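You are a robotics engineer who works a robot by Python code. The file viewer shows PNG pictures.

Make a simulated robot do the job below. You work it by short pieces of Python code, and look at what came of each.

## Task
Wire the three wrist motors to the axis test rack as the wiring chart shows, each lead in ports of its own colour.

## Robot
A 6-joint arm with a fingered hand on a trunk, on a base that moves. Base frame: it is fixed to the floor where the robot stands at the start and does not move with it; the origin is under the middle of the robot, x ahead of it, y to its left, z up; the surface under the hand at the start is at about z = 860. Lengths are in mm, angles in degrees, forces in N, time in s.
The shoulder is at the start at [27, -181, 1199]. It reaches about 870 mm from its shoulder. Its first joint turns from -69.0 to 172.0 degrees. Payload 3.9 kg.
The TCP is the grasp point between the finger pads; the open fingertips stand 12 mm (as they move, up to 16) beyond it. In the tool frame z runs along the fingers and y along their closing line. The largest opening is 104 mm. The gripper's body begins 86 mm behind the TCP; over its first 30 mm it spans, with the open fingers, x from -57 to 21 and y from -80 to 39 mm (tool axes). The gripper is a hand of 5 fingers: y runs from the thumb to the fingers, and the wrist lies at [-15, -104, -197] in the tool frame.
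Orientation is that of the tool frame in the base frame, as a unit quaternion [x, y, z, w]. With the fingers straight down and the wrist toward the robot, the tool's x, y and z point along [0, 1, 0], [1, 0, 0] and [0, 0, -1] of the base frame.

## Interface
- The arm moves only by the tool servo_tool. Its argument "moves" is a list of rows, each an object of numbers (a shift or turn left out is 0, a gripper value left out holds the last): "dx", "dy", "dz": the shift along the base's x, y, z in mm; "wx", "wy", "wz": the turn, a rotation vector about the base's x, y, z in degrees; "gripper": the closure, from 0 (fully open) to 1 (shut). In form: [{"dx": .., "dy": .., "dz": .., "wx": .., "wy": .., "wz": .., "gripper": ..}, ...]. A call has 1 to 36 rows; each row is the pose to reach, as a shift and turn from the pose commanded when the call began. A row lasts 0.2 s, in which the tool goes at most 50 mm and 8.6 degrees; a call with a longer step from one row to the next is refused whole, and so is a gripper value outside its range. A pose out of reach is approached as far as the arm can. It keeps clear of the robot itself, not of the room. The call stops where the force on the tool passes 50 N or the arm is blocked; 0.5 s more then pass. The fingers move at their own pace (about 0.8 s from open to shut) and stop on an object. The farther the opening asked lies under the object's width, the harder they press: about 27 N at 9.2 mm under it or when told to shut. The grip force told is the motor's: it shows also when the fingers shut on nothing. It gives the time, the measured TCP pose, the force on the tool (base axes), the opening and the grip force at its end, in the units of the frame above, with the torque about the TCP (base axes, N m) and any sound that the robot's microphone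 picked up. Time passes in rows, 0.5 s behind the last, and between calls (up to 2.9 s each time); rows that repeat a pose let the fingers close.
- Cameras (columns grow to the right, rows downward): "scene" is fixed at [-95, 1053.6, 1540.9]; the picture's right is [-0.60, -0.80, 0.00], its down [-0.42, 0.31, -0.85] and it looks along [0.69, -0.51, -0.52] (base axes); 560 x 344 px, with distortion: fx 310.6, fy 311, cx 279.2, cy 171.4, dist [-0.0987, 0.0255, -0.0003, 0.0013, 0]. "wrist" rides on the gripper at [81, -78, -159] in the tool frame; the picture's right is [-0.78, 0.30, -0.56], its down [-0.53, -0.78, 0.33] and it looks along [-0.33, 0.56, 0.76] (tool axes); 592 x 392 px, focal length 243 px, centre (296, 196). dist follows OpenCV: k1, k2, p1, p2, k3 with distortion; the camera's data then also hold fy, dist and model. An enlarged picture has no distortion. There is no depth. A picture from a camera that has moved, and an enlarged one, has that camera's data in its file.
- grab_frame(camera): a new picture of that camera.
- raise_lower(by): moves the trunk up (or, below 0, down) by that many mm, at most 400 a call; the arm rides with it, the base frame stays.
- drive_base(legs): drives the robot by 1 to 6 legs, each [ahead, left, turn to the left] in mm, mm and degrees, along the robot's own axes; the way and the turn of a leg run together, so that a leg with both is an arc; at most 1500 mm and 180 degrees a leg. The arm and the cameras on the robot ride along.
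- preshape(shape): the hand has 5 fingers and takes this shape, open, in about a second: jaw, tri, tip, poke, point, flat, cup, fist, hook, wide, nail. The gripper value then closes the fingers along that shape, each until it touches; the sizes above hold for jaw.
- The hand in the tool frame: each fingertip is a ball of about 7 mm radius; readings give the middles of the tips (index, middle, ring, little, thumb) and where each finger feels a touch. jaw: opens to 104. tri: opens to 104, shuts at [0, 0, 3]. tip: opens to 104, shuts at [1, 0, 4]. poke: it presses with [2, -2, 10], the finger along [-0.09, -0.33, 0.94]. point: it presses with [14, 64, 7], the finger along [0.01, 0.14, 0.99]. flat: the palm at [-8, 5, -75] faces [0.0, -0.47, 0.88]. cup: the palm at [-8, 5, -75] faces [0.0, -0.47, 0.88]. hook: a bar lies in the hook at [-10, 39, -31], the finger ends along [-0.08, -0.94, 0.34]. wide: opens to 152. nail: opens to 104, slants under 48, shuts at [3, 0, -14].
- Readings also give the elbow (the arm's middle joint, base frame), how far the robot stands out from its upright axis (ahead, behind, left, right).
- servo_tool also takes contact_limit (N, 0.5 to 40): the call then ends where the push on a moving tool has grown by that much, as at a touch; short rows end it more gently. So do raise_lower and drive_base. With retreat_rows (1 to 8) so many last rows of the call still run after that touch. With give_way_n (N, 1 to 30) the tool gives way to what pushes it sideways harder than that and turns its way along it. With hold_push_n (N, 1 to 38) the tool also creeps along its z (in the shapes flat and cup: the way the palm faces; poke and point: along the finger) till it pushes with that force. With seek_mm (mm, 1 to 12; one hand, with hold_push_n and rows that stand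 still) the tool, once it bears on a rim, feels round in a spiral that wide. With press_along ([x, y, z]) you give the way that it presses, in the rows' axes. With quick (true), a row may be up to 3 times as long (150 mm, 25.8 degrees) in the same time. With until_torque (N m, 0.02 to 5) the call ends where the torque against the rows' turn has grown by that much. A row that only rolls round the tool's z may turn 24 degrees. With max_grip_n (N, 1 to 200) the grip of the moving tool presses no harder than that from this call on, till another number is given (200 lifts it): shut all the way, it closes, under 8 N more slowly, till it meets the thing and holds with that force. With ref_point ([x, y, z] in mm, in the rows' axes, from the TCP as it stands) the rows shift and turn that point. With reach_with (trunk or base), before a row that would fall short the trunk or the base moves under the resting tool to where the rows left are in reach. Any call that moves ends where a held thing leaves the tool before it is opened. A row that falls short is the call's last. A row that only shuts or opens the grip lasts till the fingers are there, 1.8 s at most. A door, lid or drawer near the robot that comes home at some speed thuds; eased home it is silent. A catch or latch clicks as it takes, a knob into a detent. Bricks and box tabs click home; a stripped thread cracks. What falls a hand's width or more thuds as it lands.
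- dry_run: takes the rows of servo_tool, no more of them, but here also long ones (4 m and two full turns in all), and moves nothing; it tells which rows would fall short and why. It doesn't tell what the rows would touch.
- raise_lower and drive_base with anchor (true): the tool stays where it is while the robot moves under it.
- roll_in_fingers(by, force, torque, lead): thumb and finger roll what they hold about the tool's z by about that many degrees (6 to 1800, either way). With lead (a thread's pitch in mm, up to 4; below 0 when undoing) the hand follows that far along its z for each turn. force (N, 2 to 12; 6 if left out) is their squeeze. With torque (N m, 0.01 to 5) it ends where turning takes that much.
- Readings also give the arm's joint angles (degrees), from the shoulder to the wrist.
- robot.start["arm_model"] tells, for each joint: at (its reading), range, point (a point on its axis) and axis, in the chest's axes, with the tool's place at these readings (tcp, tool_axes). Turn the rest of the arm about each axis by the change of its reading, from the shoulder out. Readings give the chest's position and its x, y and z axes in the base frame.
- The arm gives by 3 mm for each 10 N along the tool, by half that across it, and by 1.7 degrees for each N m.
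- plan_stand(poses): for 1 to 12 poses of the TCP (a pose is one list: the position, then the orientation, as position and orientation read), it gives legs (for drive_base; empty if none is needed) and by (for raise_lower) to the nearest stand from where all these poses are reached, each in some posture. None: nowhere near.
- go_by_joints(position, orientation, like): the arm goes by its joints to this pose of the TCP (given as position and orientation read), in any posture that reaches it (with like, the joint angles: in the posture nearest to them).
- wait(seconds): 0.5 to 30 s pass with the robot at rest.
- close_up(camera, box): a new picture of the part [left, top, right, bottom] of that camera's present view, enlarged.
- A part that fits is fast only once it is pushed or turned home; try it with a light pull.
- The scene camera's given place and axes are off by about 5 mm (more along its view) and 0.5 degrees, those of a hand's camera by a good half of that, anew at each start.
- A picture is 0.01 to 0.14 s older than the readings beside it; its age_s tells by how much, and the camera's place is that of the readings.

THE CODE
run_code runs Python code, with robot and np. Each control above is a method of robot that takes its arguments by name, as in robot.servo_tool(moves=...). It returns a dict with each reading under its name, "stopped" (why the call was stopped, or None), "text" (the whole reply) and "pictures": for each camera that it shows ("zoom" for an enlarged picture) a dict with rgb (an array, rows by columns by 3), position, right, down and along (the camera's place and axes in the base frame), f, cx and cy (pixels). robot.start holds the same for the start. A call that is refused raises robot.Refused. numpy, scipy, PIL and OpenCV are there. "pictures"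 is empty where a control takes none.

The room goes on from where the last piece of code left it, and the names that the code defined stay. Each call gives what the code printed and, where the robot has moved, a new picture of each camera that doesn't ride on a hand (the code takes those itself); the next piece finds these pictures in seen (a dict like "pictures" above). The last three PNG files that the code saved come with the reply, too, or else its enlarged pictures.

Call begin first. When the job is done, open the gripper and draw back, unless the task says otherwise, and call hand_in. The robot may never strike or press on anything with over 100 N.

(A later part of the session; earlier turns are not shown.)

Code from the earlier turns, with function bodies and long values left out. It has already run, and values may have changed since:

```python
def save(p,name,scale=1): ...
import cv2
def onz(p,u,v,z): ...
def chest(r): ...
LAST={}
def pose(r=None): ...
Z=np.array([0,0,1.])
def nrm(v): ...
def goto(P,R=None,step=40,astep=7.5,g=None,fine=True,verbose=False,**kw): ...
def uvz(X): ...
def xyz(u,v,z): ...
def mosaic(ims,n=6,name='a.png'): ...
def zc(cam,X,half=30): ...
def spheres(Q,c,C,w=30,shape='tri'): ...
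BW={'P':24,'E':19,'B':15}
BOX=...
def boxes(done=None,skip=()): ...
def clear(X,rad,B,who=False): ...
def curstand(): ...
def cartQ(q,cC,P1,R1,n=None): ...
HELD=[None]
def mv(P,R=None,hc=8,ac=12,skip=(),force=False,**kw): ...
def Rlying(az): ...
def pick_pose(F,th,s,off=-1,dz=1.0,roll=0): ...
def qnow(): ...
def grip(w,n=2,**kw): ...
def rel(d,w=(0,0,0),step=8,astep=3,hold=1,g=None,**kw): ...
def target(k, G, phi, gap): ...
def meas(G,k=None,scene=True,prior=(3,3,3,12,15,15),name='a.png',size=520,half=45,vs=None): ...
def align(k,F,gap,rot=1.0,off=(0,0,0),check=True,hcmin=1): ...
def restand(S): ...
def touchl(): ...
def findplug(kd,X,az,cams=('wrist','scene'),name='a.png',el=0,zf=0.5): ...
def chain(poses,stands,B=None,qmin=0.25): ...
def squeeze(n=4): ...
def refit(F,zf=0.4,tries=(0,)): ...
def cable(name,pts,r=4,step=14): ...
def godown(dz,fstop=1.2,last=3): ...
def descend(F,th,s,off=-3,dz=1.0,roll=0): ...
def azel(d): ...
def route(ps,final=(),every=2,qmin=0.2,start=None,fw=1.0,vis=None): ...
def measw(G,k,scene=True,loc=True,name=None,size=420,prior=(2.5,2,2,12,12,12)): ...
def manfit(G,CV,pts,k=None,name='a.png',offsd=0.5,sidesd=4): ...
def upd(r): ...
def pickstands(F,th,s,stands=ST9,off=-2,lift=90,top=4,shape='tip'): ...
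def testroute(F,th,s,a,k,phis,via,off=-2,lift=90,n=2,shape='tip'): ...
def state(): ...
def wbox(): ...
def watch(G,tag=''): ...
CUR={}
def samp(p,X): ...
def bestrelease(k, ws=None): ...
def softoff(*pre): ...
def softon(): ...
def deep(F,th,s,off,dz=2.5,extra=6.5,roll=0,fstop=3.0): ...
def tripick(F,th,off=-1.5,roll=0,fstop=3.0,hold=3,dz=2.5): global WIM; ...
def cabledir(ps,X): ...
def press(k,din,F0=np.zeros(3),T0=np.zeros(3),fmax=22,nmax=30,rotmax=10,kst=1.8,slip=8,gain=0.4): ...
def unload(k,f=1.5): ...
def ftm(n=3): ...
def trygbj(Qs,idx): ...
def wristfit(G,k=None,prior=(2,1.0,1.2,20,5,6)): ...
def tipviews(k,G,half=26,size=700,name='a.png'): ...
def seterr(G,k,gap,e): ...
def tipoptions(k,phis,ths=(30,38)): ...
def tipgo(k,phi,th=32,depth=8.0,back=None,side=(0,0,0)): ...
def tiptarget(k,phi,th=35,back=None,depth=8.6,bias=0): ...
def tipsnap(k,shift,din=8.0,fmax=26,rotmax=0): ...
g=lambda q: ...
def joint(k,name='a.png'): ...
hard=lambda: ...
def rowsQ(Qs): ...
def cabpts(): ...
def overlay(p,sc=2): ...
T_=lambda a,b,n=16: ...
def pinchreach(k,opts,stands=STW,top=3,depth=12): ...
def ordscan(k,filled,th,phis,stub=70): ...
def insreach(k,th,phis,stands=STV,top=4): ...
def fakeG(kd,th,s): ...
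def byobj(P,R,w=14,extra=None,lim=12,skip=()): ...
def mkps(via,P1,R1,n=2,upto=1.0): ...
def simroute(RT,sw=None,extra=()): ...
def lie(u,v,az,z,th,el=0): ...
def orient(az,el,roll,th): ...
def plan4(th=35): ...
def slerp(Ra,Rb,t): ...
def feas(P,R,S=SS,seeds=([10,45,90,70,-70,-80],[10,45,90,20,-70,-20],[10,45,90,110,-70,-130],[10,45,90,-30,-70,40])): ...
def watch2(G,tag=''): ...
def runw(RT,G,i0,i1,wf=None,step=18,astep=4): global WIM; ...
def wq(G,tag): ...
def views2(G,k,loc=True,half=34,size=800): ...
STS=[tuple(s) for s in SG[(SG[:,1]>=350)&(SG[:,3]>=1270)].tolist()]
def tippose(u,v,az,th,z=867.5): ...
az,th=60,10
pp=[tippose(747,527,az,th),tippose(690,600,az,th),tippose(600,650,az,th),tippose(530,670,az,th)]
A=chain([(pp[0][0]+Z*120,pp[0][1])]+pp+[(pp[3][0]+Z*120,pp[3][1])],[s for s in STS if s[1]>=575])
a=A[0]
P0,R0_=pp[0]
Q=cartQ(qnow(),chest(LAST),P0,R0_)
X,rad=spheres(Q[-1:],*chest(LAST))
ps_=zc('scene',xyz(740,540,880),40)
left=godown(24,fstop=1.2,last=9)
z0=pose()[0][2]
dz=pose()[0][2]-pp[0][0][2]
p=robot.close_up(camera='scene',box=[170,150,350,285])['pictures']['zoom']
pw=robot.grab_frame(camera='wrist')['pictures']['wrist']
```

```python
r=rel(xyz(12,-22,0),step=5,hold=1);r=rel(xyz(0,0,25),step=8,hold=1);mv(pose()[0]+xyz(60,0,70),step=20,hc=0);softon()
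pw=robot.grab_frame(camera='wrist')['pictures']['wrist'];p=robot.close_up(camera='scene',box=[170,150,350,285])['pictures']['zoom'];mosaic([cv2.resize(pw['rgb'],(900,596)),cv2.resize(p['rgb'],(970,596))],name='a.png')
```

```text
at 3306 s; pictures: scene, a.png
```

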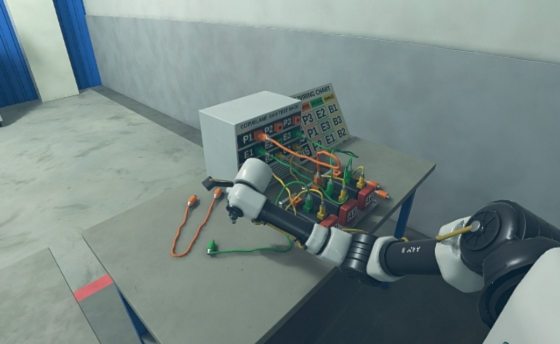

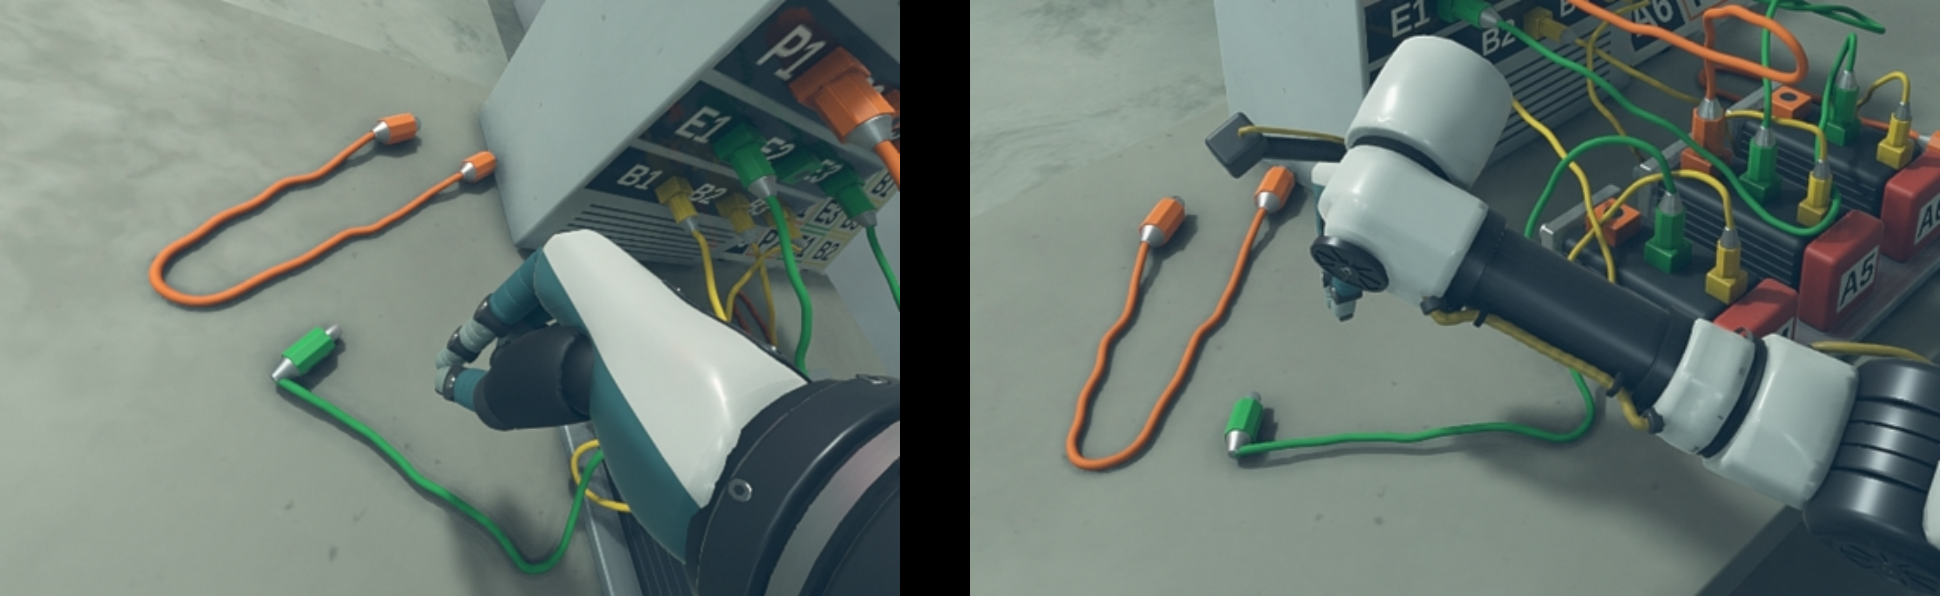

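```python
X=onz(pw,308*592/900,350*592/900,870);Xt=onz(pw,335*592/900,328*592/900,870);print(uvz(X),azel(nrm(Xt-X)))
F=findplug('E',X,azel(nrm(Xt-X))[0])
for az in (azel(F['R'][:,0])[0],-15,0,15,30):
    for th in (0,28):
        print(round(az),end=' ');A,P,R=pickstands(dict(F,R=Rlying(az)),th,1,stands=[s for s in STS if s[1]>=575],off=-4,lift=120,top=2)
```

```text
[711.8 682.9 870. ] (-49.9, 0.0)
plug [712.8 688.2 870.3] (-50.6, 0.5) off [-2.   0.  -1.7] cost 41
-51 th 0 s 1 (93.3, 'Lg1a2', 12) 0
-51 th 28 s 1 (100.7, 'Lg1a2', 8) 0
-15 th 0 s 1 (114.7, 'Lg1a2', 9) 0
-15 th 28 s 1 (114.8, 'CA4E_15', 4) 4
    (80.0, 725.0, 15.0, 1340.0) 0.34 [46.0, -9.0, 40.0, 129.0, 91.0, -42.0]
    (-40.0, 800.0, 30.0, 1270.0) 0.27 [53.0, 18.0, 39.0, 146.0, 91.0, -51.0]
0 th 0 s 1 (105.6, 'Lg1a2', 5) 0
0 th 28 s 1 (108.7, 'Lg1a2', 0) 22
    (-40.0, 800.0, 30.0, 1270.0) 0.7 [43.0, 10.0, 44.0, -38.0, -81.0, 128.0]
    (-40.0, 800.0, 42.0, 1340.0) 0.56 [31.0, 21.0, 43.0, -28.0, -77.0, 137.0]
15 th 0 s 1 (95.8, 'Lg1a2', 4) 7
    (80.0, 800.0, 15.0, 1340.0) 0.48 [44.0, -6.0, 34.0, -42.0, -84.0, 101.0]
    (-40.0, 800.0, 42.0, 1270.0) 0.29 [46.0, 25.0, 38.0, -19.0, -92.0, 98.0]
15 th 28 s 1 (94.8, 'CA4E_15', 30) 25
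    (-110.0, 800.0, 42.0, 1270.0) 0.89 [38.0, 27.0, 44.0, -22.0, -69.0, 118.0]
    (-40.0, 800.0, 42.0, 1340.0) 0.81 [22.0, 24.0, 57.0, -23.0, -71.0, 125.0]
30 th 0 s 1 (86.7, 'Lg1a2', 4) 22
    (20.0, 800.0, 15.0, 1270.0) 0.57 [51.0, -4.0, 36.0, -39.0, -80.0, 83.0]
    (20.0, 725.0, 15.0, 1270.0) 0.5 [57.0, -2.0, 39.0, 143.0, 86.0, -104.0]
30 th 28 s 1 (81.7, 'CA4E_15', 29) 29
    (-110.0, 800.0, 42.0, 1270.0) 1.33 [30.0, 32.0, 55.0, -12.0, -63.0, 104.0]
    (-40.0, 800.0, 42.0, 1340.0) 1.34 [14.0, 28.0, 65.0, -15.0, -62.0, 114.0]
at 3306 s; pictures: a.png
```

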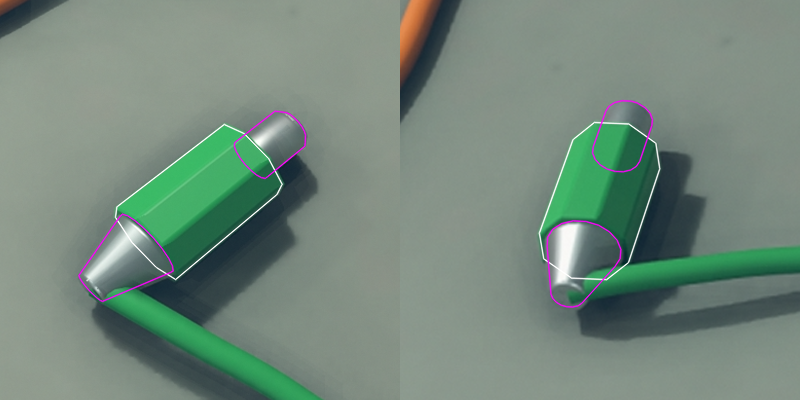

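```python
print([k_ for k_ in BOX if k_[0]=='L'])
for k_ in [k_ for k_ in BOX if k_.startswith('Lg1') or k_.startswith('Lo1')]: BOX.pop(k_)
cable('A4E',[(556,417,1000),(562,418,1030),(585,435,1040),(610,455,1015),(600,490,950),(560,540,880)],r=5)
Qc=uvz(F['c']-F['R'][:,0]*10)
def arcp(an,r=29): return tippose(Qc[0]+r*np.cos(np.radians(an)),Qc[1]+r*np.sin(np.radians(an)),60,10,z=872.3)
P0,R0_=arcp(-100,33);mv(P0+Z*40,R0_,step=20,hc=2);mv(P0+Z*3,R0_,step=10,hc=-3,skip=('table',),contact_limit=3);print(LAST['stopped'],uvz(LAST['force']),uvz(pose()[0]))
godown(3,fstop=1.0);print(uvz(pose()[0]),LAST['mean force']);dz=pose()[0][2]-P0[2]+0.7
for an in (-80,-60,-40,-20):
    P0,R0_=arcp(an);r=goto(P0+Z*dz,R0_,step=5,contact_limit=4)
    if r['stopped']: break
F1=findplug('E',F['c']+xyz(5,10,0),0,cams=('wrist','scene'))
```

```text
['Lo3a0', 'Lo3a1', 'Lo3a2', 'Lo3b0', 'Lo3b1', 'Lo3b2', 'Lo1a0', 'Lo1a1', 'Lo1a2', 'Lo1b0', 'Lo1b1', 'Lo1b2', 'Lg1a0', 'Lg1a1', 'Lg1a2']
None [-0.4  0.2  0.5] [701.5 661.3 877.2]
[701.8 664.  874.8] [-0.2, -0.14, -0.04]
plug [727.  706.5 871. ] (0.3, -0.5) off [-1.4  0.8 -2.7] cost 158
at 3317 s; pictures: scene, a.png
```

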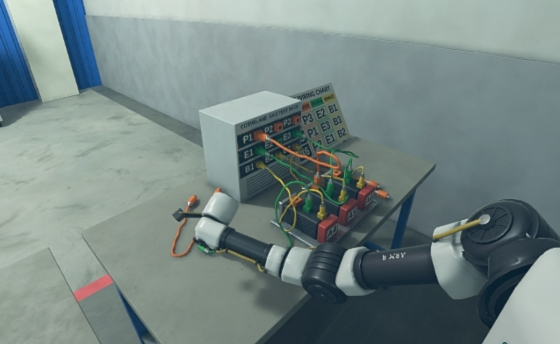

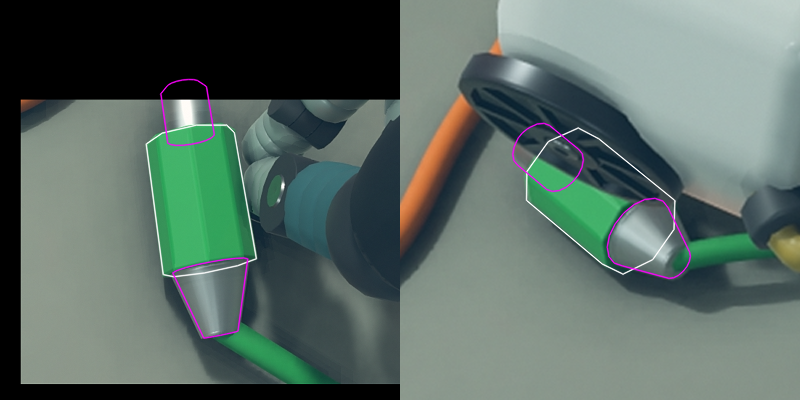

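```python
for (u,v) in ((735,680),(757,684),(755,706)):
    P0,R0_=tippose(u,v,60,10,z=872.3);r=goto(P0+Z*dz,R0_,step=5,contact_limit=4)
rel(xyz(2,-8,0),step=4,hold=1);rel([0,0,25],step=8,hold=1);mv(pose()[0]+xyz(-20,-30,50),step=20,hc=0)
F=findplug('E',xyz(729,712,870),22,cams=('wrist',))
A,P,R=pickstands(F,28,1,stands=[s for s in STS if s[1]>=575],off=-4,lift=120,top=4)
Gf=fakeG('E',28,1)
for phi in (0,20,35): print(phi,byobj(*target('E2',Gf,phi,-13),skip=('E2',),lim=25),byobj(*target('E2',Gf,phi,45),lim=25))
```

```text
plug [722.6 715.9 869.9] (15.8, 0.7) off [0. 0. 0.] cost 13
th 28 s 1 (135.3, 'CA4E_12', 28) 24
    (-40.0, 650.0, 42.0, 1270.0) 0.8 [44.0, 9.0, 42.0, -38.0, -78.0, 126.0]
    (-40.0, 800.0, 42.0, 1270.0) 0.7 [26.0, 25.0, 67.0, -21.0, -81.0, 118.0]
    (-40.0, 725.0, 30.0, 1270.0) 0.66 [46.0, 3.0, 39.0, -42.0, -72.0, 121.0]
    (-40.0, 800.0, 15.0, 1270.0) 0.66 [52.0, 4.0, 43.0, 144.0, 69.0, -78.0]
0 {} {}
20 {'P2': (23.9, 'P2', 11)} {}
35 {'P2': (22.7, 'P2', 10), 'CA5E': (15.0, 'CA5E_22', 5)} {'CA5E': (17.0, 'CA5E_22', 5)}
at 3324 s; pictures: scene, a.png
```

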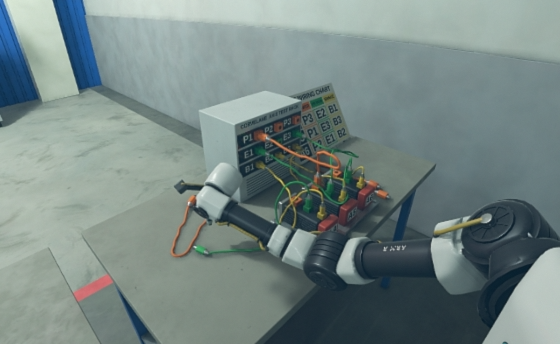

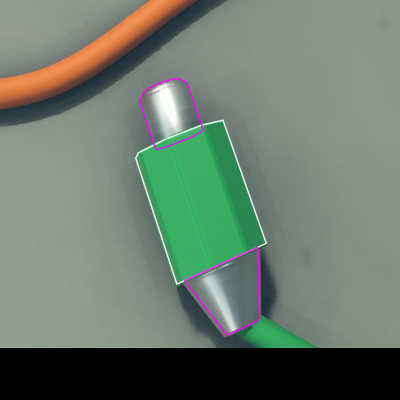

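```python
STS2=[s for s in STS if s[1]>=725]+[(-75.,800.,42.,1270.),(-110.,800.,42.,1270.)]
A,P,R=pickstands(F,28,1,stands=STS2,off=-4,lift=120,top=4)
a=[x for x in A if x['qs'][0][4]<0][0];print(a['st'])
via=[(690,600,1080),(670,470,1165),(670,365,1175),(690,285,1125)]
softoff('A4E');out=testroute(F,28,1,a,'E2',(0,15,30),via,off=-4,lift=120);softon()
```

```text
th 28 s 1 (135.3, 'CA4E_12', 28) 15
    (-75.0, 800.0, 42.0, 1270.0) 0.95 [33.0, 25.0, 54.0, -23.0, -75.0, 118.0]
    (-40.0, 800.0, 42.0, 1270.0) 0.7 [26.0, 25.0, 67.0, -21.0, -81.0, 118.0]
    (-40.0, 725.0, 30.0, 1270.0) 0.66 [46.0, 3.0, 39.0, -42.0, -72.0, 121.0]
    (-40.0, 800.0, 15.0, 1270.0) 0.66 [52.0, 4.0, 43.0, 144.0, 69.0, -78.0]
(-75.0, 800.0, 42.0, 1270.0)
phi 0 (25.5, 'rack', 0) turn 16 route 0.24 path 0.34 final 0.59 [(0, [-40.0, 800.0, 15.0, 1270.0]), (8, [20.0, 800.0, 0.0, 1200.0]), (10, [125.0, 800.0, 0.0, 1200.0])] [ 64.  21.  57. -19. -84.  81.]
     seen False
phi 15 (24.8, 'P2', 11) turn 22 route dies in final
phi 30 (17.5, 'CA5E_22', 5) turn 34 route 0.80 path 0.70 final 0.84 [(0, [-110.0, 800.0, 42.0, 1340.0]), (2, [-110.0, 800.0, 30.0, 1340.0]), (6, [-40.0, 725.0, 15.0, 1340.0]), (8, [-110.0, 500.0, 42.0, 1340.0]), (10, [-40.0, 425.0, 42.0, 1340.0])] [ 42.  42.  56.  15. -86. 124.]
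     seen True
at 3324 s; pictures: none, as the robot has not moved
```

```python
restand(np.array(a['st']));grip(BW['E']+14,max_grip_n=200)
th0=28;OFF=-4;P,R=pick_pose(F,th0,1,off=OFF)
mv(P+Z*70,R,step=20,hc=5);mv(P+Z*(BW['E']+7),R,hc=1,ac=5,skip=('table',));upd(robot.wait(seconds=0.5))
F2=refit(F);mosaic(F2['ims'],name='a.png');print(qnow())
```

```text
stand [ -71.5  801.8   42.3 1270.4]
stop: None | pos [606.1, 787.9, 949.7] F [-0.6, 0.3, 0.9] T [-0.03, 0.0, 0.01] w 0.0 gf 7.8 q [30.7, 42.8, 0.0, 68.3, 10.7, -75.0, 60.9]
refit [723.6 715.9 870.3] (15.4, 0.4) d [ 0.9 -0.3  0.3 -2.9 -0.4 -0.4] cost 6
[ 32.   26.7  60.9 -20.6 -80.2 115.5]
at 3331 s; pictures: scene, a.png
```

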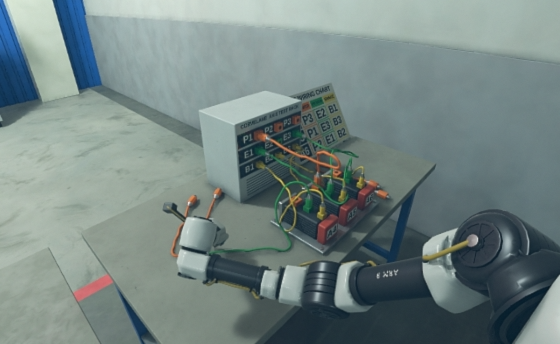

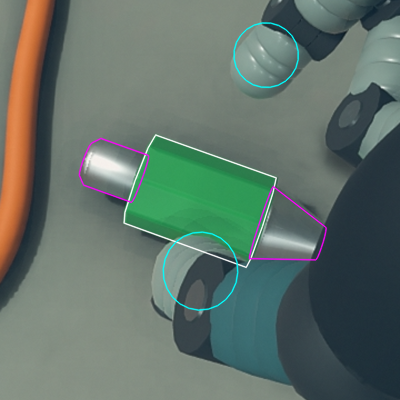

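```python
OFF=-6;print(byobj(*pick_pose(F2,th0,1,off=OFF,dz=0.3),w=33,lim=20))
descend(F2,th0,1,off=OFF,dz=0.3);squeeze();rel([0,0,10],hold=2,step=5)
G=meas(F2,None,scene=False,size=400);WIM=[];G=watch(G,'pick');CUR['G']=G;print(state(),touchl())
```

```text
{'table': (2.9, 'table', 8)}
  down: z 874.2 (aim 873.0) left 0.0 F [-0.  -0.2 -0. ] 
  grip w 12.8 gf 27.3 F [-0.9, 0.4, -1.1] [1.2, 13.2, 3.4] [-0.2, -14.5, 1.3] ['touch: [[-0.1, 9.6, 3.8], -, -, -, [-0.6, -10.7, 2.2]]']
in hand c [ 7.  -2.8  4.5] theta 29.0 side -2.6 | sd [0.2 0.3 0.8 2.5 1.7 0.6] cost 6
  pick ct [ 4.9 -0.7  9.1] th 29 side -3 beyond [3.2 4.4] gf 27 F [-0.5  0.1  0.6] cost 5
gf 26.7 w 12.8 I [ 1.2 13.2  3.4] M [ -8.   -3.2 -59. ] T [ -0.2 -14.5   1.3] ['touch: [[0.2, 8.7, 4.1], -, -, -, [-0.7, -10.1, 2.3]]']
at 3340 s; pictures: scene, a.png
```

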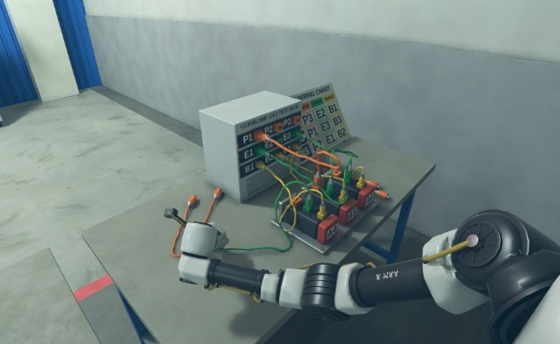

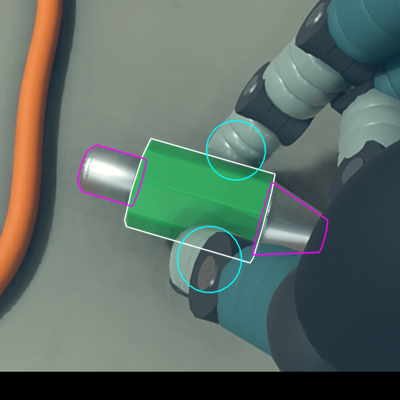

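```python
godown(11,fstop=1.2,last=4);print(uvz(pose()[0]),LAST['mean force'])
grip(BW['E']+5,3);left=godown(4.5,fstop=1.0,last=4.5);print(left,uvz(pose()[0]),LAST['mean force'],touchl())
squeeze();rel([0,0,10],hold=2,step=5)
G=meas(dict(G,ct=np.array([5.5,-0.7,6.])),None,scene=False,size=400);WIM=[];G=watch(G,'pick');CUR['G']=G;print(state(),touchl())
```

```text
[716.3 714.2 874. ] [0.21, 0.0, 1.01]
2.5 [715.7 713.6 873. ] [-0.14, 0.0, 2.62] ['touch: [-, -, -, -, [-4.3, -21.5, 12.2]]']
  grip w 10.8 gf 26.9 F [0.2, 0.3, 2.1] [1.8, 13.0, 3.4] [0.3, -14.3, 2.6] ['touch: [[0.3, 10.1, 4.3], -, -, -, [1.6, -11.3, 4.3]]']
in hand c [ 9.  -2.1  3. ] theta 28.3 side -1.2 | sd [0.2 0.2 0.8 2.3 1.7 0.5] cost 3
  pick ct [ 7.6 -0.6  6.1] th 28 side -1 beyond [-2.2 -0.4] gf 12 F [-0.1 -0.4 -0.3] cost 2
gf 12.5 w 13.3 I [-0.8 13.3  4. ] M [ -7.2  -1.7 -60.1] T [  0.6 -14.6   2.7] ['touch: [[0.1, 10.6, 4.1], -, -, -, [1.2, -9.9, 3.8]]']
at 3353 s; pictures: scene, a.png
```

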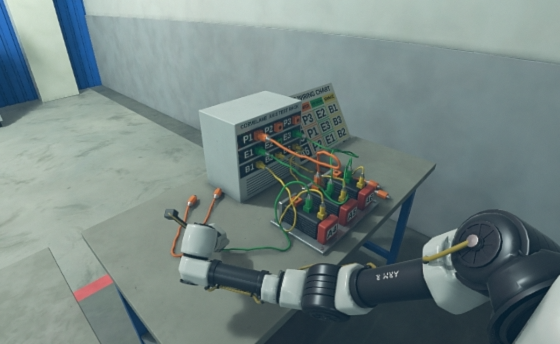

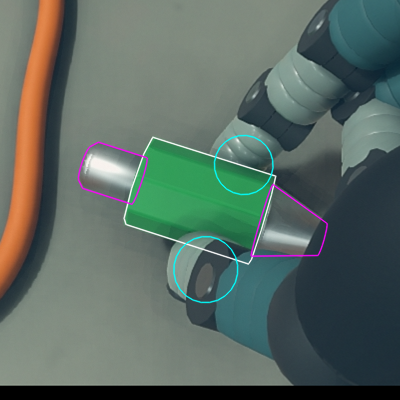

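```python
k='E2';phi=30;P_,R_=target(k,G,phi,45);print(uvz(P_))
ps=mkps([(700,690,980),(680,590,1090),(665,470,1160),(660,365,1165),(675,270,1130)],P_,R_,n=2)
print([byobj(p_,r_,lim=25) for p_,r_ in ps]);print([clear(p_+HELD[0][:,:3]@r_.T,HELD[0][:,3],boxes(),True)[0] for p_,r_ in ps])
softoff('A4E');RT=route(ps,[target(k,G,phi,-16)],vis=1);simroute(RT,extra=[target(k,G,phi,-16)])
G=runpart(RT,G,0,6,step=20,astep=5,piece=2)
p=robot.close_up(camera='scene',box=[190,110,390,260])['pictures']['zoom'];save(p,'a.png',2)
```

```text
[ 725.8  275.8 1045.8]
[{}, {}, {}, {}, {}, {}, {}, {}, {}, {}, {}, {'CA5E': (21.8, 'CA5E_21', 5)}]
[62.6, 112.4, 167.5, 144.5, 122.1, 99.8, 65.3, 58.3, 61.2, 86.8, 69.2, 43.7]
route 0.78 path 0.60 final 0.80 [(2, [-110.0, 800.0, 42.0, 1340.0]), (4, [-110.0, 800.0, 30.0, 1340.0]), (8, [-110.0, 650.0, 30.0, 1340.0]), (10, [-40.0, 425.0, 42.0, 1340.0])] [ 41.  42.  56.  14. -87. 125.]
 p0 arm (95.8, 'table', 9) sv 0.30 mg 28 self 50 [ 30.  30.  69. -15. -87. 115.]
 p1 arm (116.5, 'table', 8) sv 0.33 mg 20 self 70 [ 30.  34.  78.  -9. -95. 114.]
sw2 arm (142.1, 'table', 5) sv 0.27 mg 21 self 76 [ 36.  29.  53. -16. -77. 116.]
 p2 arm (194.9, 'table', 9) sv 0.27 mg 28 self 76 [ 30.  39.  68.  -3. -87. 115.]
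 p3 arm (165.9, 'CA5P_8', 8) sv 0.21 mg 22 self 122 [ 25.  52.  78.  13. -93. 118.]
sw4 arm (171.4, 'CA5P_8', 9) sv 0.23 mg 21 self 102 [ 46.  28.  62. -10. -88. 103.]
 p4 arm (161.2, 'CA5P_6', 19) sv 0.27 mg 23 self 102 [ 46.  37.  66.   1. -92. 102.]
 p5 arm (139.5, 'CA5P_8', 9) sv 0.22 mg 21 self 141 [ 47.  46.  66.  10. -94. 101.]
 p6 arm (123.8, 'CA5P_8', 9) sv 0.18 mg 21 self 173 [ 47.  52.  60.  16. -91.  99.]
 p7 arm (120.9, 'CA5P_8', 9) sv 0.13 mg 24 self 186 [ 52.  55.  50.  19. -87.  93.]
sw8 arm (80.2, 'CA5P_8', 9) sv 0.14 mg 15 self 165 [  48.   42.   69.   10. -100.  106.]
 p8 arm (79.8, 'CA5P_8', 9) sv 0.20 mg 15 self 165 [ 48.  47.  62.  15. -94. 105.]
 p9 arm (80.9, 'CA5P_8', 9) sv 0.15 mg 21 self 176 [ 52.  49.  50.  17. -87. 101.]
sw10 arm (85.0, 'CA5P_8', 9) sv 0.08 mg 14 self 185 [   9.   70.  104.   46. -101.  154.]
 p10 arm (78.1, 'CA5P_6', 15) sv 0.08 mg 13 self 195 [  16.   57.   94.   34. -100.  145.]
 p11 arm (44.6, 'CA5P_5', 14) sv 0.17 mg 15 self 170 [ 21.  50.  83.  27. -95. 139.]
 p12 arm (39.7, 'CA5P_5', 12) sv 0.21 mg 20 self 153 [ 41.  42.  56.  14. -87. 125.]
follow: hand 14 arm 94 self 50 sv 0.30 mg 20
  0 ct [ 7.3 -0.9  5.8] th 28 side -2 beyond [-2.3 -0.6] gf 12 F [ 0.2 -0.5  0.1] cost 5
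follow: hand 110 arm 168 self 77 sv 0.22 mg 21
  2 ct [ 7.1 -0.6  6.7] th 28 side -1 beyond [-1.4  0.9] gf 12 F [ 0.8  0.8 -0.8] cost 4
follow: hand 63 arm 140 self 104 sv 0.22 mg 21
  4 ct [ 7.8 -0.6  6.7] th 27 side 1 beyond [-1.5  0.7] gf 12 F [-0.3  0.2 -0.2] cost 23
at 3370 s; pictures: scene, c.png, a.png
```

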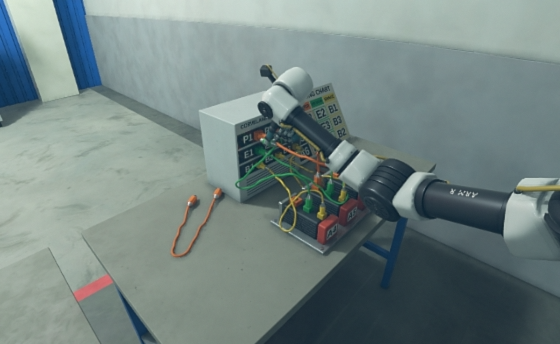

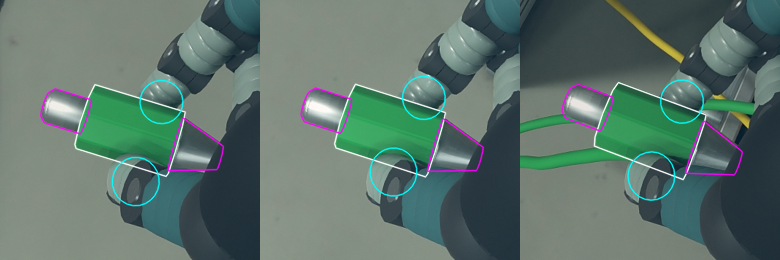

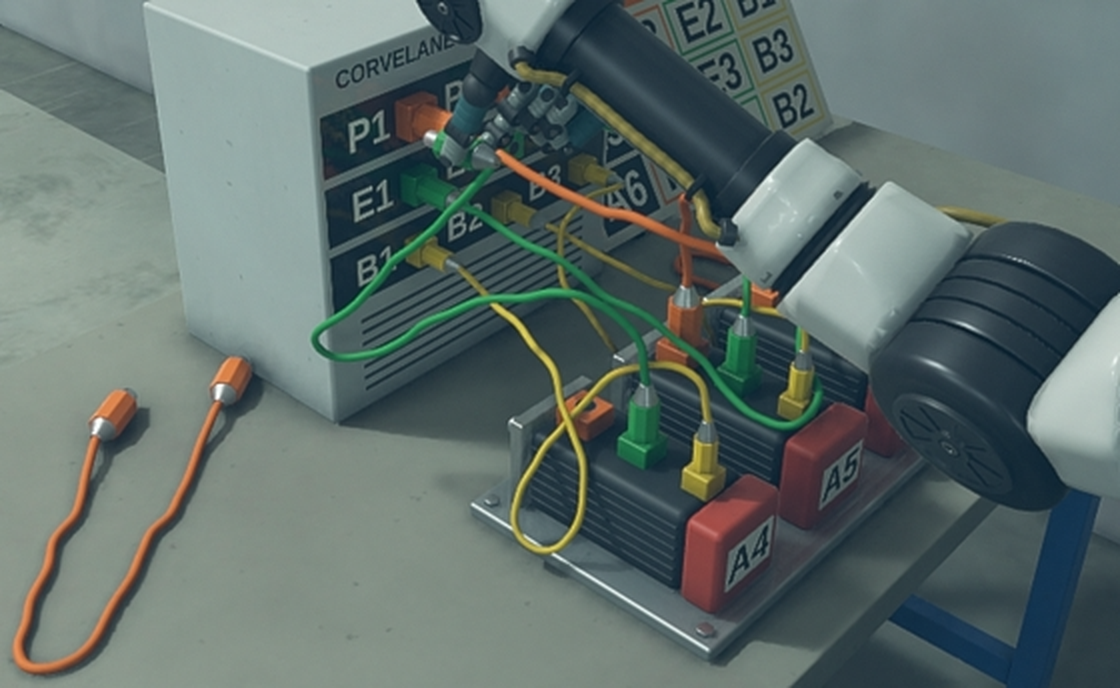

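```python
G=runpart(RT,G,6,10,step=16,astep=5,piece=2)
p=robot.close_up(camera='scene',box=[210,100,390,235])['pictures']['zoom'];save(p,'a.png',2)
```

```text
follow: hand 38 arm 121 self 174 sv 0.13 mg 20
  6 ct [ 7.5 -0.6  6.8] th 26 side -1 beyond [-1.2  1. ] gf 12 F [-0.  -0.2  0.5] cost 28
follow: hand 39 arm 78 self 166 sv 0.16 mg 14
  8 ct [ 8.  -1.7  5.5] th 27 side 0 beyond [-1.9 -0.1] gf 12 F [ 0.4  0.5 -0.2] cost 7
at 3381 s; pictures: scene, c.png, a.png
```

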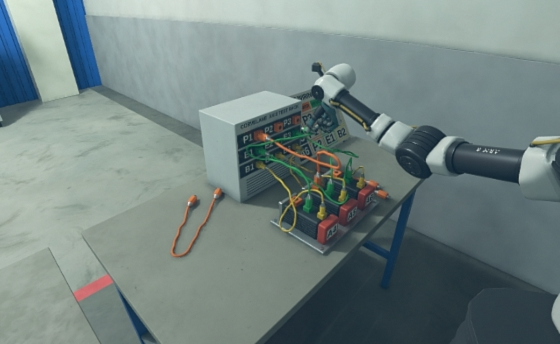

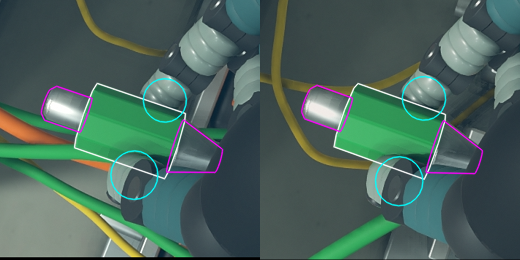

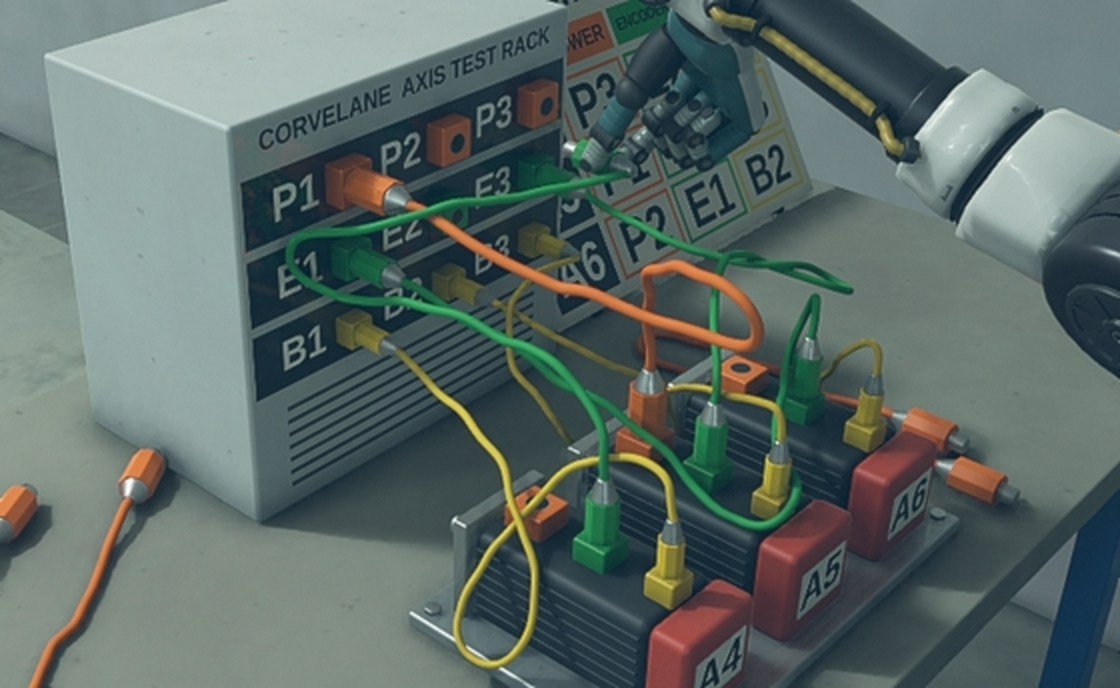

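```python
G=runpart(RT,G,10,12,step=14,astep=4,piece=1)
G=measw(G,k,True,name='a.png',size=600,prior=(3,2,3,12,15,15));print(qnow(),curstand())
```

```text
follow: hand 34 arm 75 self 208 sv 0.00 mg 31
  10 ct [ 8.1 -1.2  5.3] th 27 side -0 beyond [-2.4 -1.5] gf 12 F [ 0.   0.1 -0.3] cost 5
follow: hand 22 arm 39 self 189 sv 0.10 mg 16
  11 ct [ 8.3 -1.2  4.8] th 28 side -0 beyond [-2.7 -2.1] gf 12 F [ 0.4 -1.   0.2] cost 5
  loc ['P2', 'P3', 'E2'] tcp shift [-0.9  1.6 -0.8] sd [0.4 0.4 0.2] rms 0.06
in hand c [ 8.3 -1.2  4.9] theta 27.7 side -0.4 | sd [0.1 0.4 0.6 1.8 0.5 0.5] cost 80
  tip-port uvz [-47.2   1.6  -1.4] axis [100.  -1.   1.] tilt 1.0
    off [-0.6  1.5 -2.6]
[ 43.8  54.2  39.8  26.  -74.7 107.5] (np.float64(-100.20050345211702), np.float64(611.5404067663414), np.float64(38.991306257963075), 1344.5)
at 3394 s; pictures: scene, c.png, a.png
```

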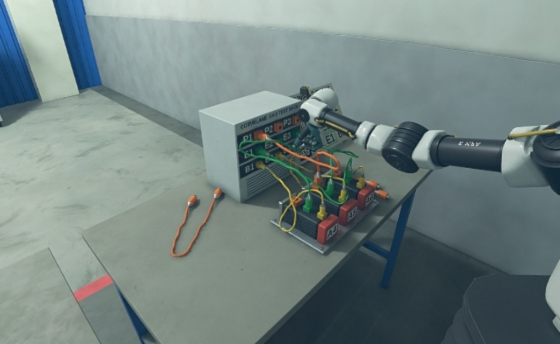

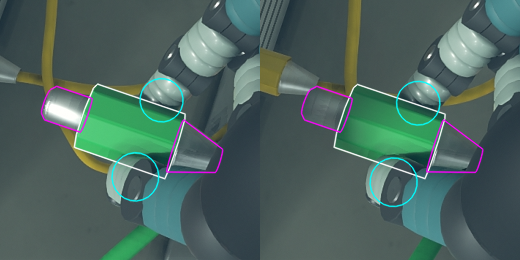

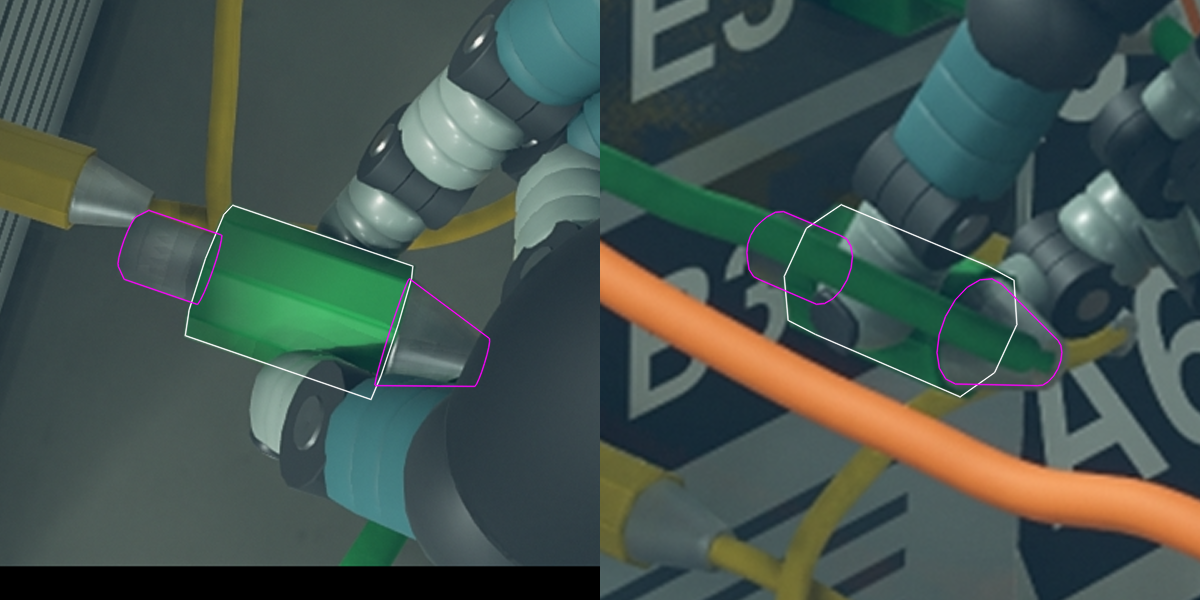

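```python
for S in ((-40,480,42,1340),(-20,520,35,1340),(0,500,30,1340),(-40,425,42,1340)):
    print(S);simroute(dict(ps=[target(k,G,phi,-16)],sw=[(0,np.array(S,float))]))
```

```text
(-40, 480, 42, 1340)
sw0 arm (43.4, 'CA5P_8', 9) sv 0.11 mg 21 self 192 [ 10.  63.  84.  41. -86. 143.]
 p0 arm (40.0, 'CA5P_5', 11) sv 0.16 mg 28 self 177 [ 37.  48.  56.  22. -84. 122.]
(-20, 520, 35, 1340)
sw0 arm (42.2, 'CA5P_8', 9) sv 0.11 mg 21 self 181 [ 20.  53.  83.  32. -90. 133.]
 p0 arm (29.1, 'CA5P_6', 9) sv 0.20 mg 25 self 159 [ 42.  43.  55.  17. -84. 116.]
(0, 500, 30, 1340)
sw0 arm (37.4, 'CA5P_5', 13) sv 0.12 mg 19 self 127 [ 27.  41.  84.  20. -96. 128.]
 p0 arm (25.0, 'CA5P_5', 9) sv 0.25 mg 19 self 117 [ 44.  34.  58.  11. -87. 116.]
(-40, 425, 42, 1340)
sw0 arm (44.0, 'CA5P_8', 9) sv 0.12 mg 21 self 172 [ 21.  51.  83.  28. -94. 140.]
 p0 arm (40.6, 'CA5P_5', 12) sv 0.21 mg 21 self 154 [ 42.  42.  56.  15. -87. 124.]
at 3394 s; pictures: none, as the robot has not moved
```

```python
restand(np.array([-35,455,42,1344.]));print(LAST['text'][:200])
G=measw(G,k,False,prior=(3,2,3,12,15,15));align(k,G,18);G=measw(G,k,False);align(k,G,6)
G,CV=views2(G,k)
```

```text
stand [ -31.2  455.9   42.1 1344.9]
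stop: None | pos [662.4, 401.3, 1047.3] F [0.0, -0.2, -1.1] T [0.05, 0.01, 0.05] w 12.0 gf 11.7 q [13.2, 57.9, 0.0, 87.3, 35.5, -90.6, 143.8]
clock: 3397.6
position: [662.4, 401.3, 1047.3]
orientation: [0.939, 0.013, 0.212, -0.271]
force: [0.0, -0.2, -1.1]
wrist_torque: [0.05, 0.01, 0.05]
grip_width: 12.0
grasp_force: 11.7
shape: tip
finger
  loc ['P2', 'P3', 'E2'] tcp shift [-0.1  0.9 -1.5] sd [0.3 0.3 0.2] rms 0.01
in hand c [ 9.2 -2.   3.2] theta 27.8 side -0.2 | sd [0.2 0.4 0.8 2.4 1.4 1. ] cost 4
  tip-port uvz [-49.4   2.5   3.8] axis [100.  -2.   0.] tilt 0.9
    off [0. 0. 0.]
  align turn 0.9 shift [31.4 -3.  -3.7] | home: hand (17.5, 'CA5E_22', 5) arm 40 mg 26 sv 0.20
  loc ['P2', 'P3'] tcp shift [-1.8  1.7  0.1] sd [0.4 0.4 0.2] rms 0.00
in hand c [ 9.1 -1.9  3.2] theta 27.9 side -0.3 | sd [0.2 0.5 0.7 2.2 1.4 1.1] cost 2
  tip-port uvz [-17.9   1.4   0.4] axis [100.  -0.   0.] tilt 0.2
    off [0. 0. 0.]
  align turn 0.2 shift [11.9 -1.5 -0.4] | home: hand (17.5, 'CA5E_22', 5) arm 40 mg 27 sv 0.20
  loc ['P2'] tcp shift [-1.5  1.7 -0.2] sd [0.6 0.5 1.5] rms 0.00
  view 0 {'top': [788.0, 531.0], 'base': [629.0, 478.0], 'face': [306.0, 368.0], 'tip': [162.0, 320.0]} port [110. 324.]
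  view 1 {'top': [709.0, 522.0], 'base': [582.0, 472.0], 'face': [325.0, 371.0], 'tip': [213.0, 326.0]} port [164. 315.]
  predicted gap 4.1 err [-0.  -1.8 -0.3]
at 3402 s; pictures: scene, a.png
```

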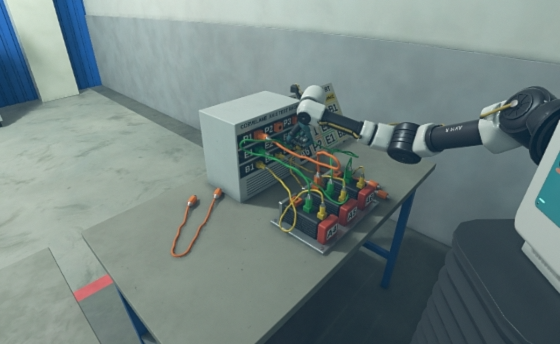

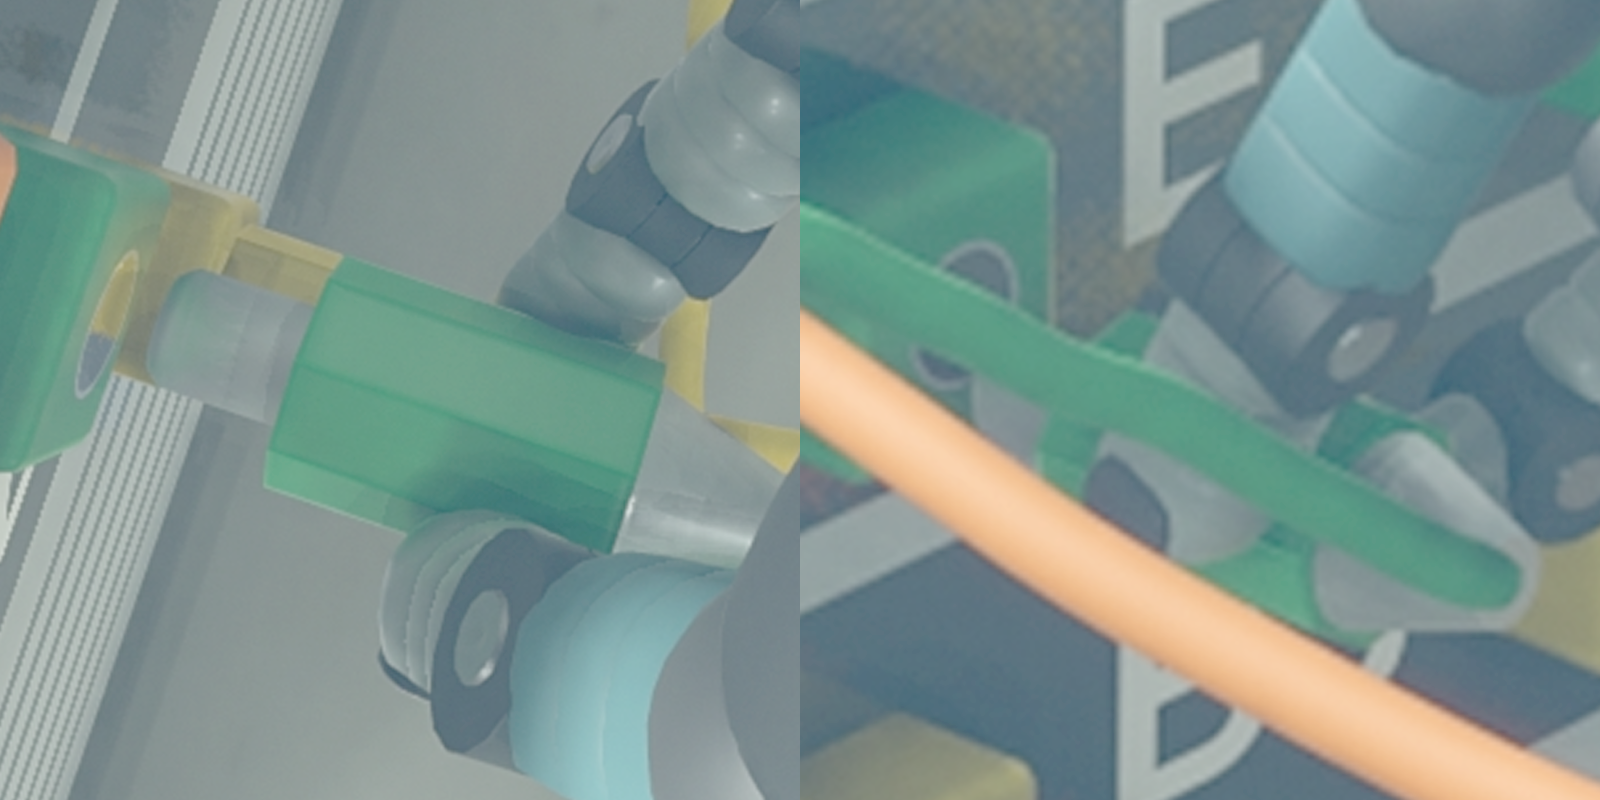

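```python
G=manfit(G,CV,[(0,'tip',171,322,0.3),(0,'face',311,368,0.4),(0,'base',634,478,0.4),(1,'top',697,577,0.6),(1,'base',578,528,1.0),(1,'tip',213,385,1.0)],k,sidesd=10,offsd=1.5,name='c.png')
align(k,G,5);G,CV=views2(G,k)
```

```text
in hand c [ 7.3 -0.3  6.3] theta 28.0 side -0.2 | sd [1.2 1.  0.9 1.  0.9] cost 1
  tip-port uvz [-4.3 -0.9 -5.1] axis [100.   0.  -0.] tilt 0.3
   res [ 0.4 -0.1  0.4  0.3 -0.9 -0.1  0.6  0.  -0.3 -0.1 -0.5 -0.4] off [ 0.1  0.5 -0.8]
  align turn 0.3 shift [-0.7  1.   5.1] | home: hand (18.4, 'CA5E_22', 5) arm 43 mg 26 sv 0.20
  loc ['P2'] tcp shift [-0.6  0.2 -0.1] sd [0.5 0.4 1.4] rms 0.00
  view 0 {'top': [787.0, 532.0], 'base': [629.0, 478.0], 'face': [306.0, 368.0], 'tip': [163.0, 319.0]} port [110. 317.]
  view 1 {'top': [706.0, 523.0], 'base': [581.0, 472.0], 'face': [326.0, 370.0], 'tip': [215.0, 326.0]} port [166. 323.]
  predicted gap 4.5 err [-0.  -1.3  0.7]
at 3403 s; pictures: scene, c.png, a.png
```

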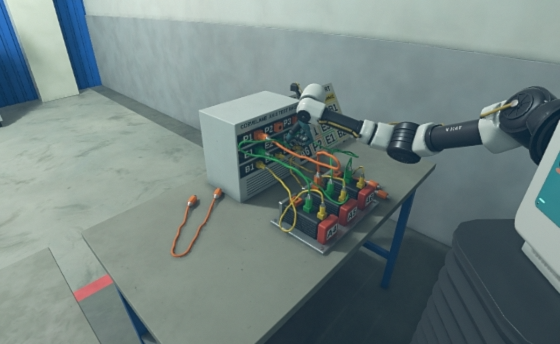

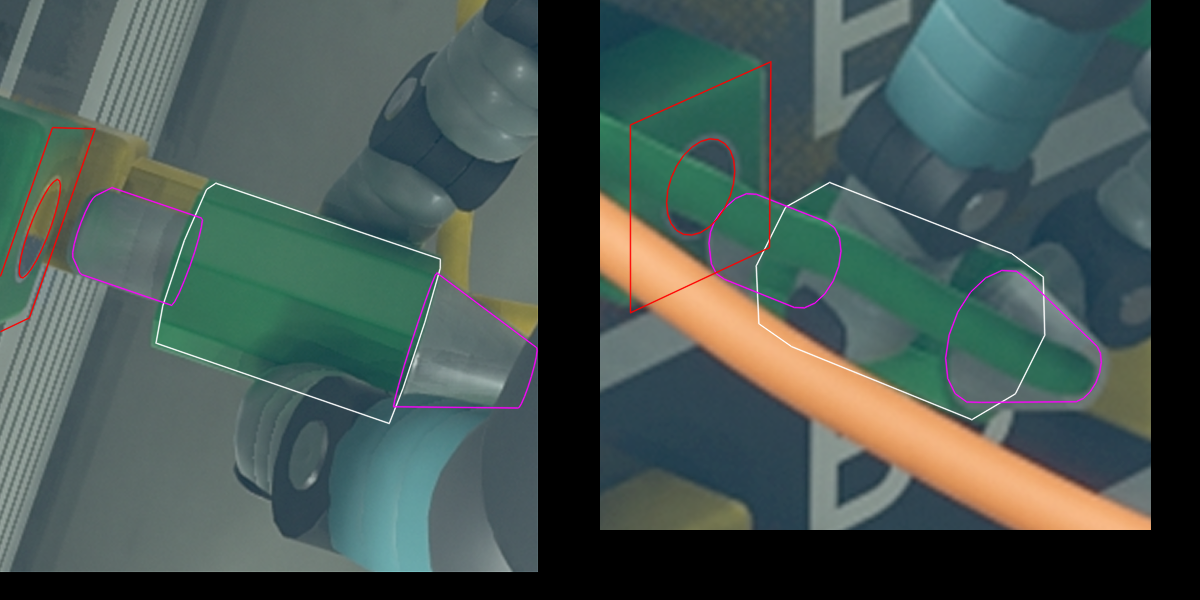

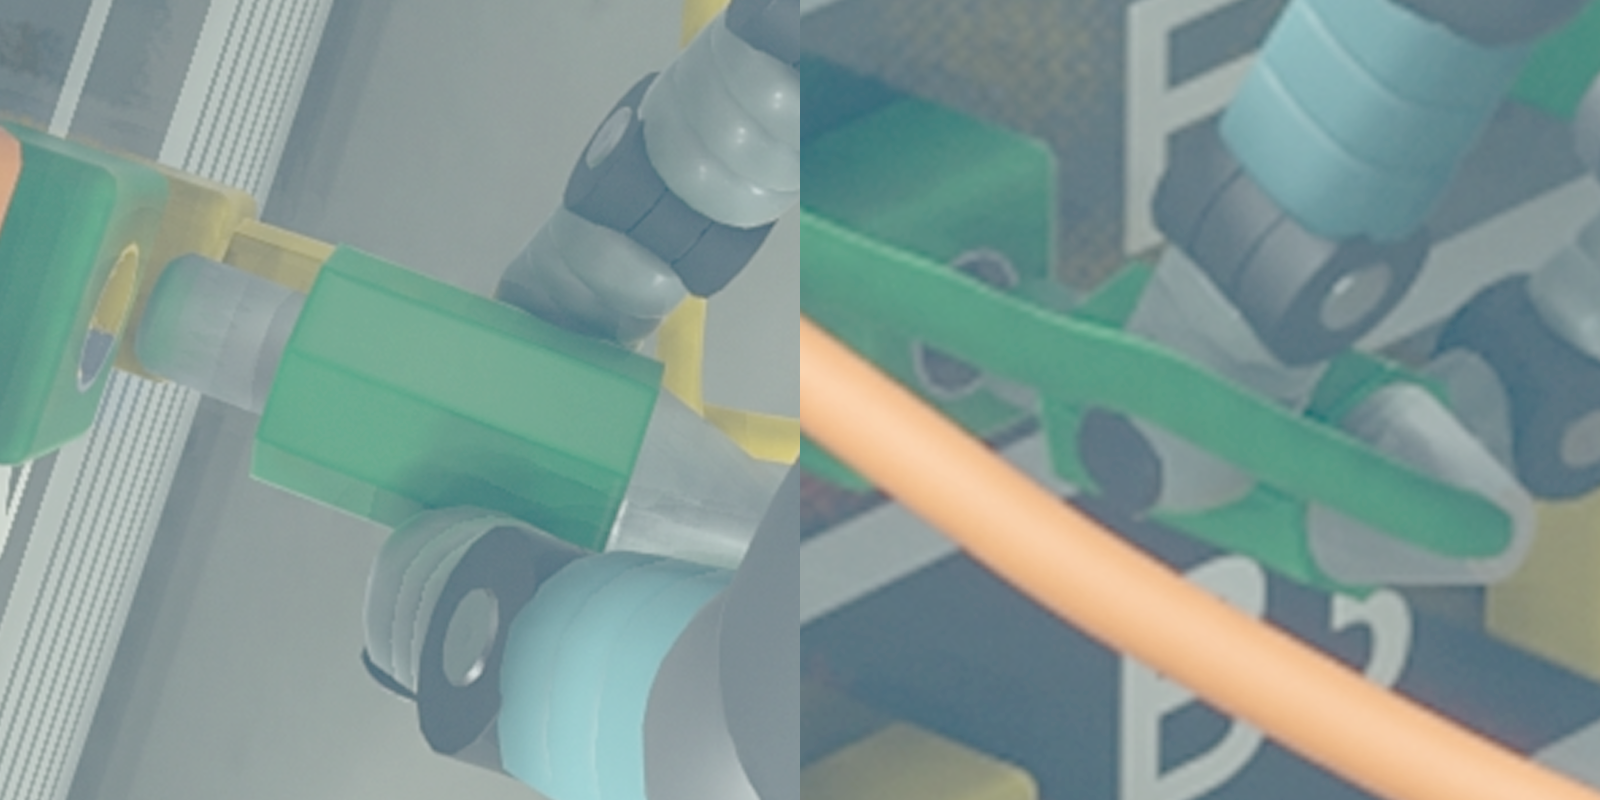

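```python
G=manfit(G,CV,[(0,'tip',163,310,0.3),(0,'face',301,359,0.4),(0,'base',633,479,0.4),(1,'top',690,528,0.6),(1,'base',573,480,1.0),(1,'tip',205,322,1.0)],k,sidesd=10,offsd=1.5,name=None)
align(k,G,3.5,rot=0.7);G,CV=views2(G,k)
```

```text
in hand c [ 7.7 -0.3  5.7] theta 26.9 side 0.4 | sd [1.2 1.  0.9 1.  0.9] cost 2
  tip-port uvz [-3.9 -1.3  1. ] axis [100.  -2.   1.] tilt 1.4
   res [-0.1 -0.1  1.   0.5 -1.  -0.3  0.3  0.1 -0.4 -0.4  0.4 -0.1] off [ 0.5  0.9 -0.7]
  align turn 1.0 shift [ 0.4  0.7 -0.7] | home: hand (18.5, 'CA5E_22', 5) arm 43 mg 26 sv 0.20
  loc ['P2'] tcp shift [-1.3  2.4 -0.1] sd [0.5 0.5 1.5] rms 0.00
  view 0 {'top': [785.0, 539.0], 'base': [628.0, 482.0], 'face': [306.0, 366.0], 'tip': [164.0, 315.0]} port [118. 305.]
  view 1 {'top': [706.0, 525.0], 'base': [580.0, 474.0], 'face': [326.0, 370.0], 'tip': [215.0, 324.0]} port [172. 329.]
  predicted gap 4.3 err [ 0.  -0.7  1.6]
at 3403 s; pictures: scene, a.png
```

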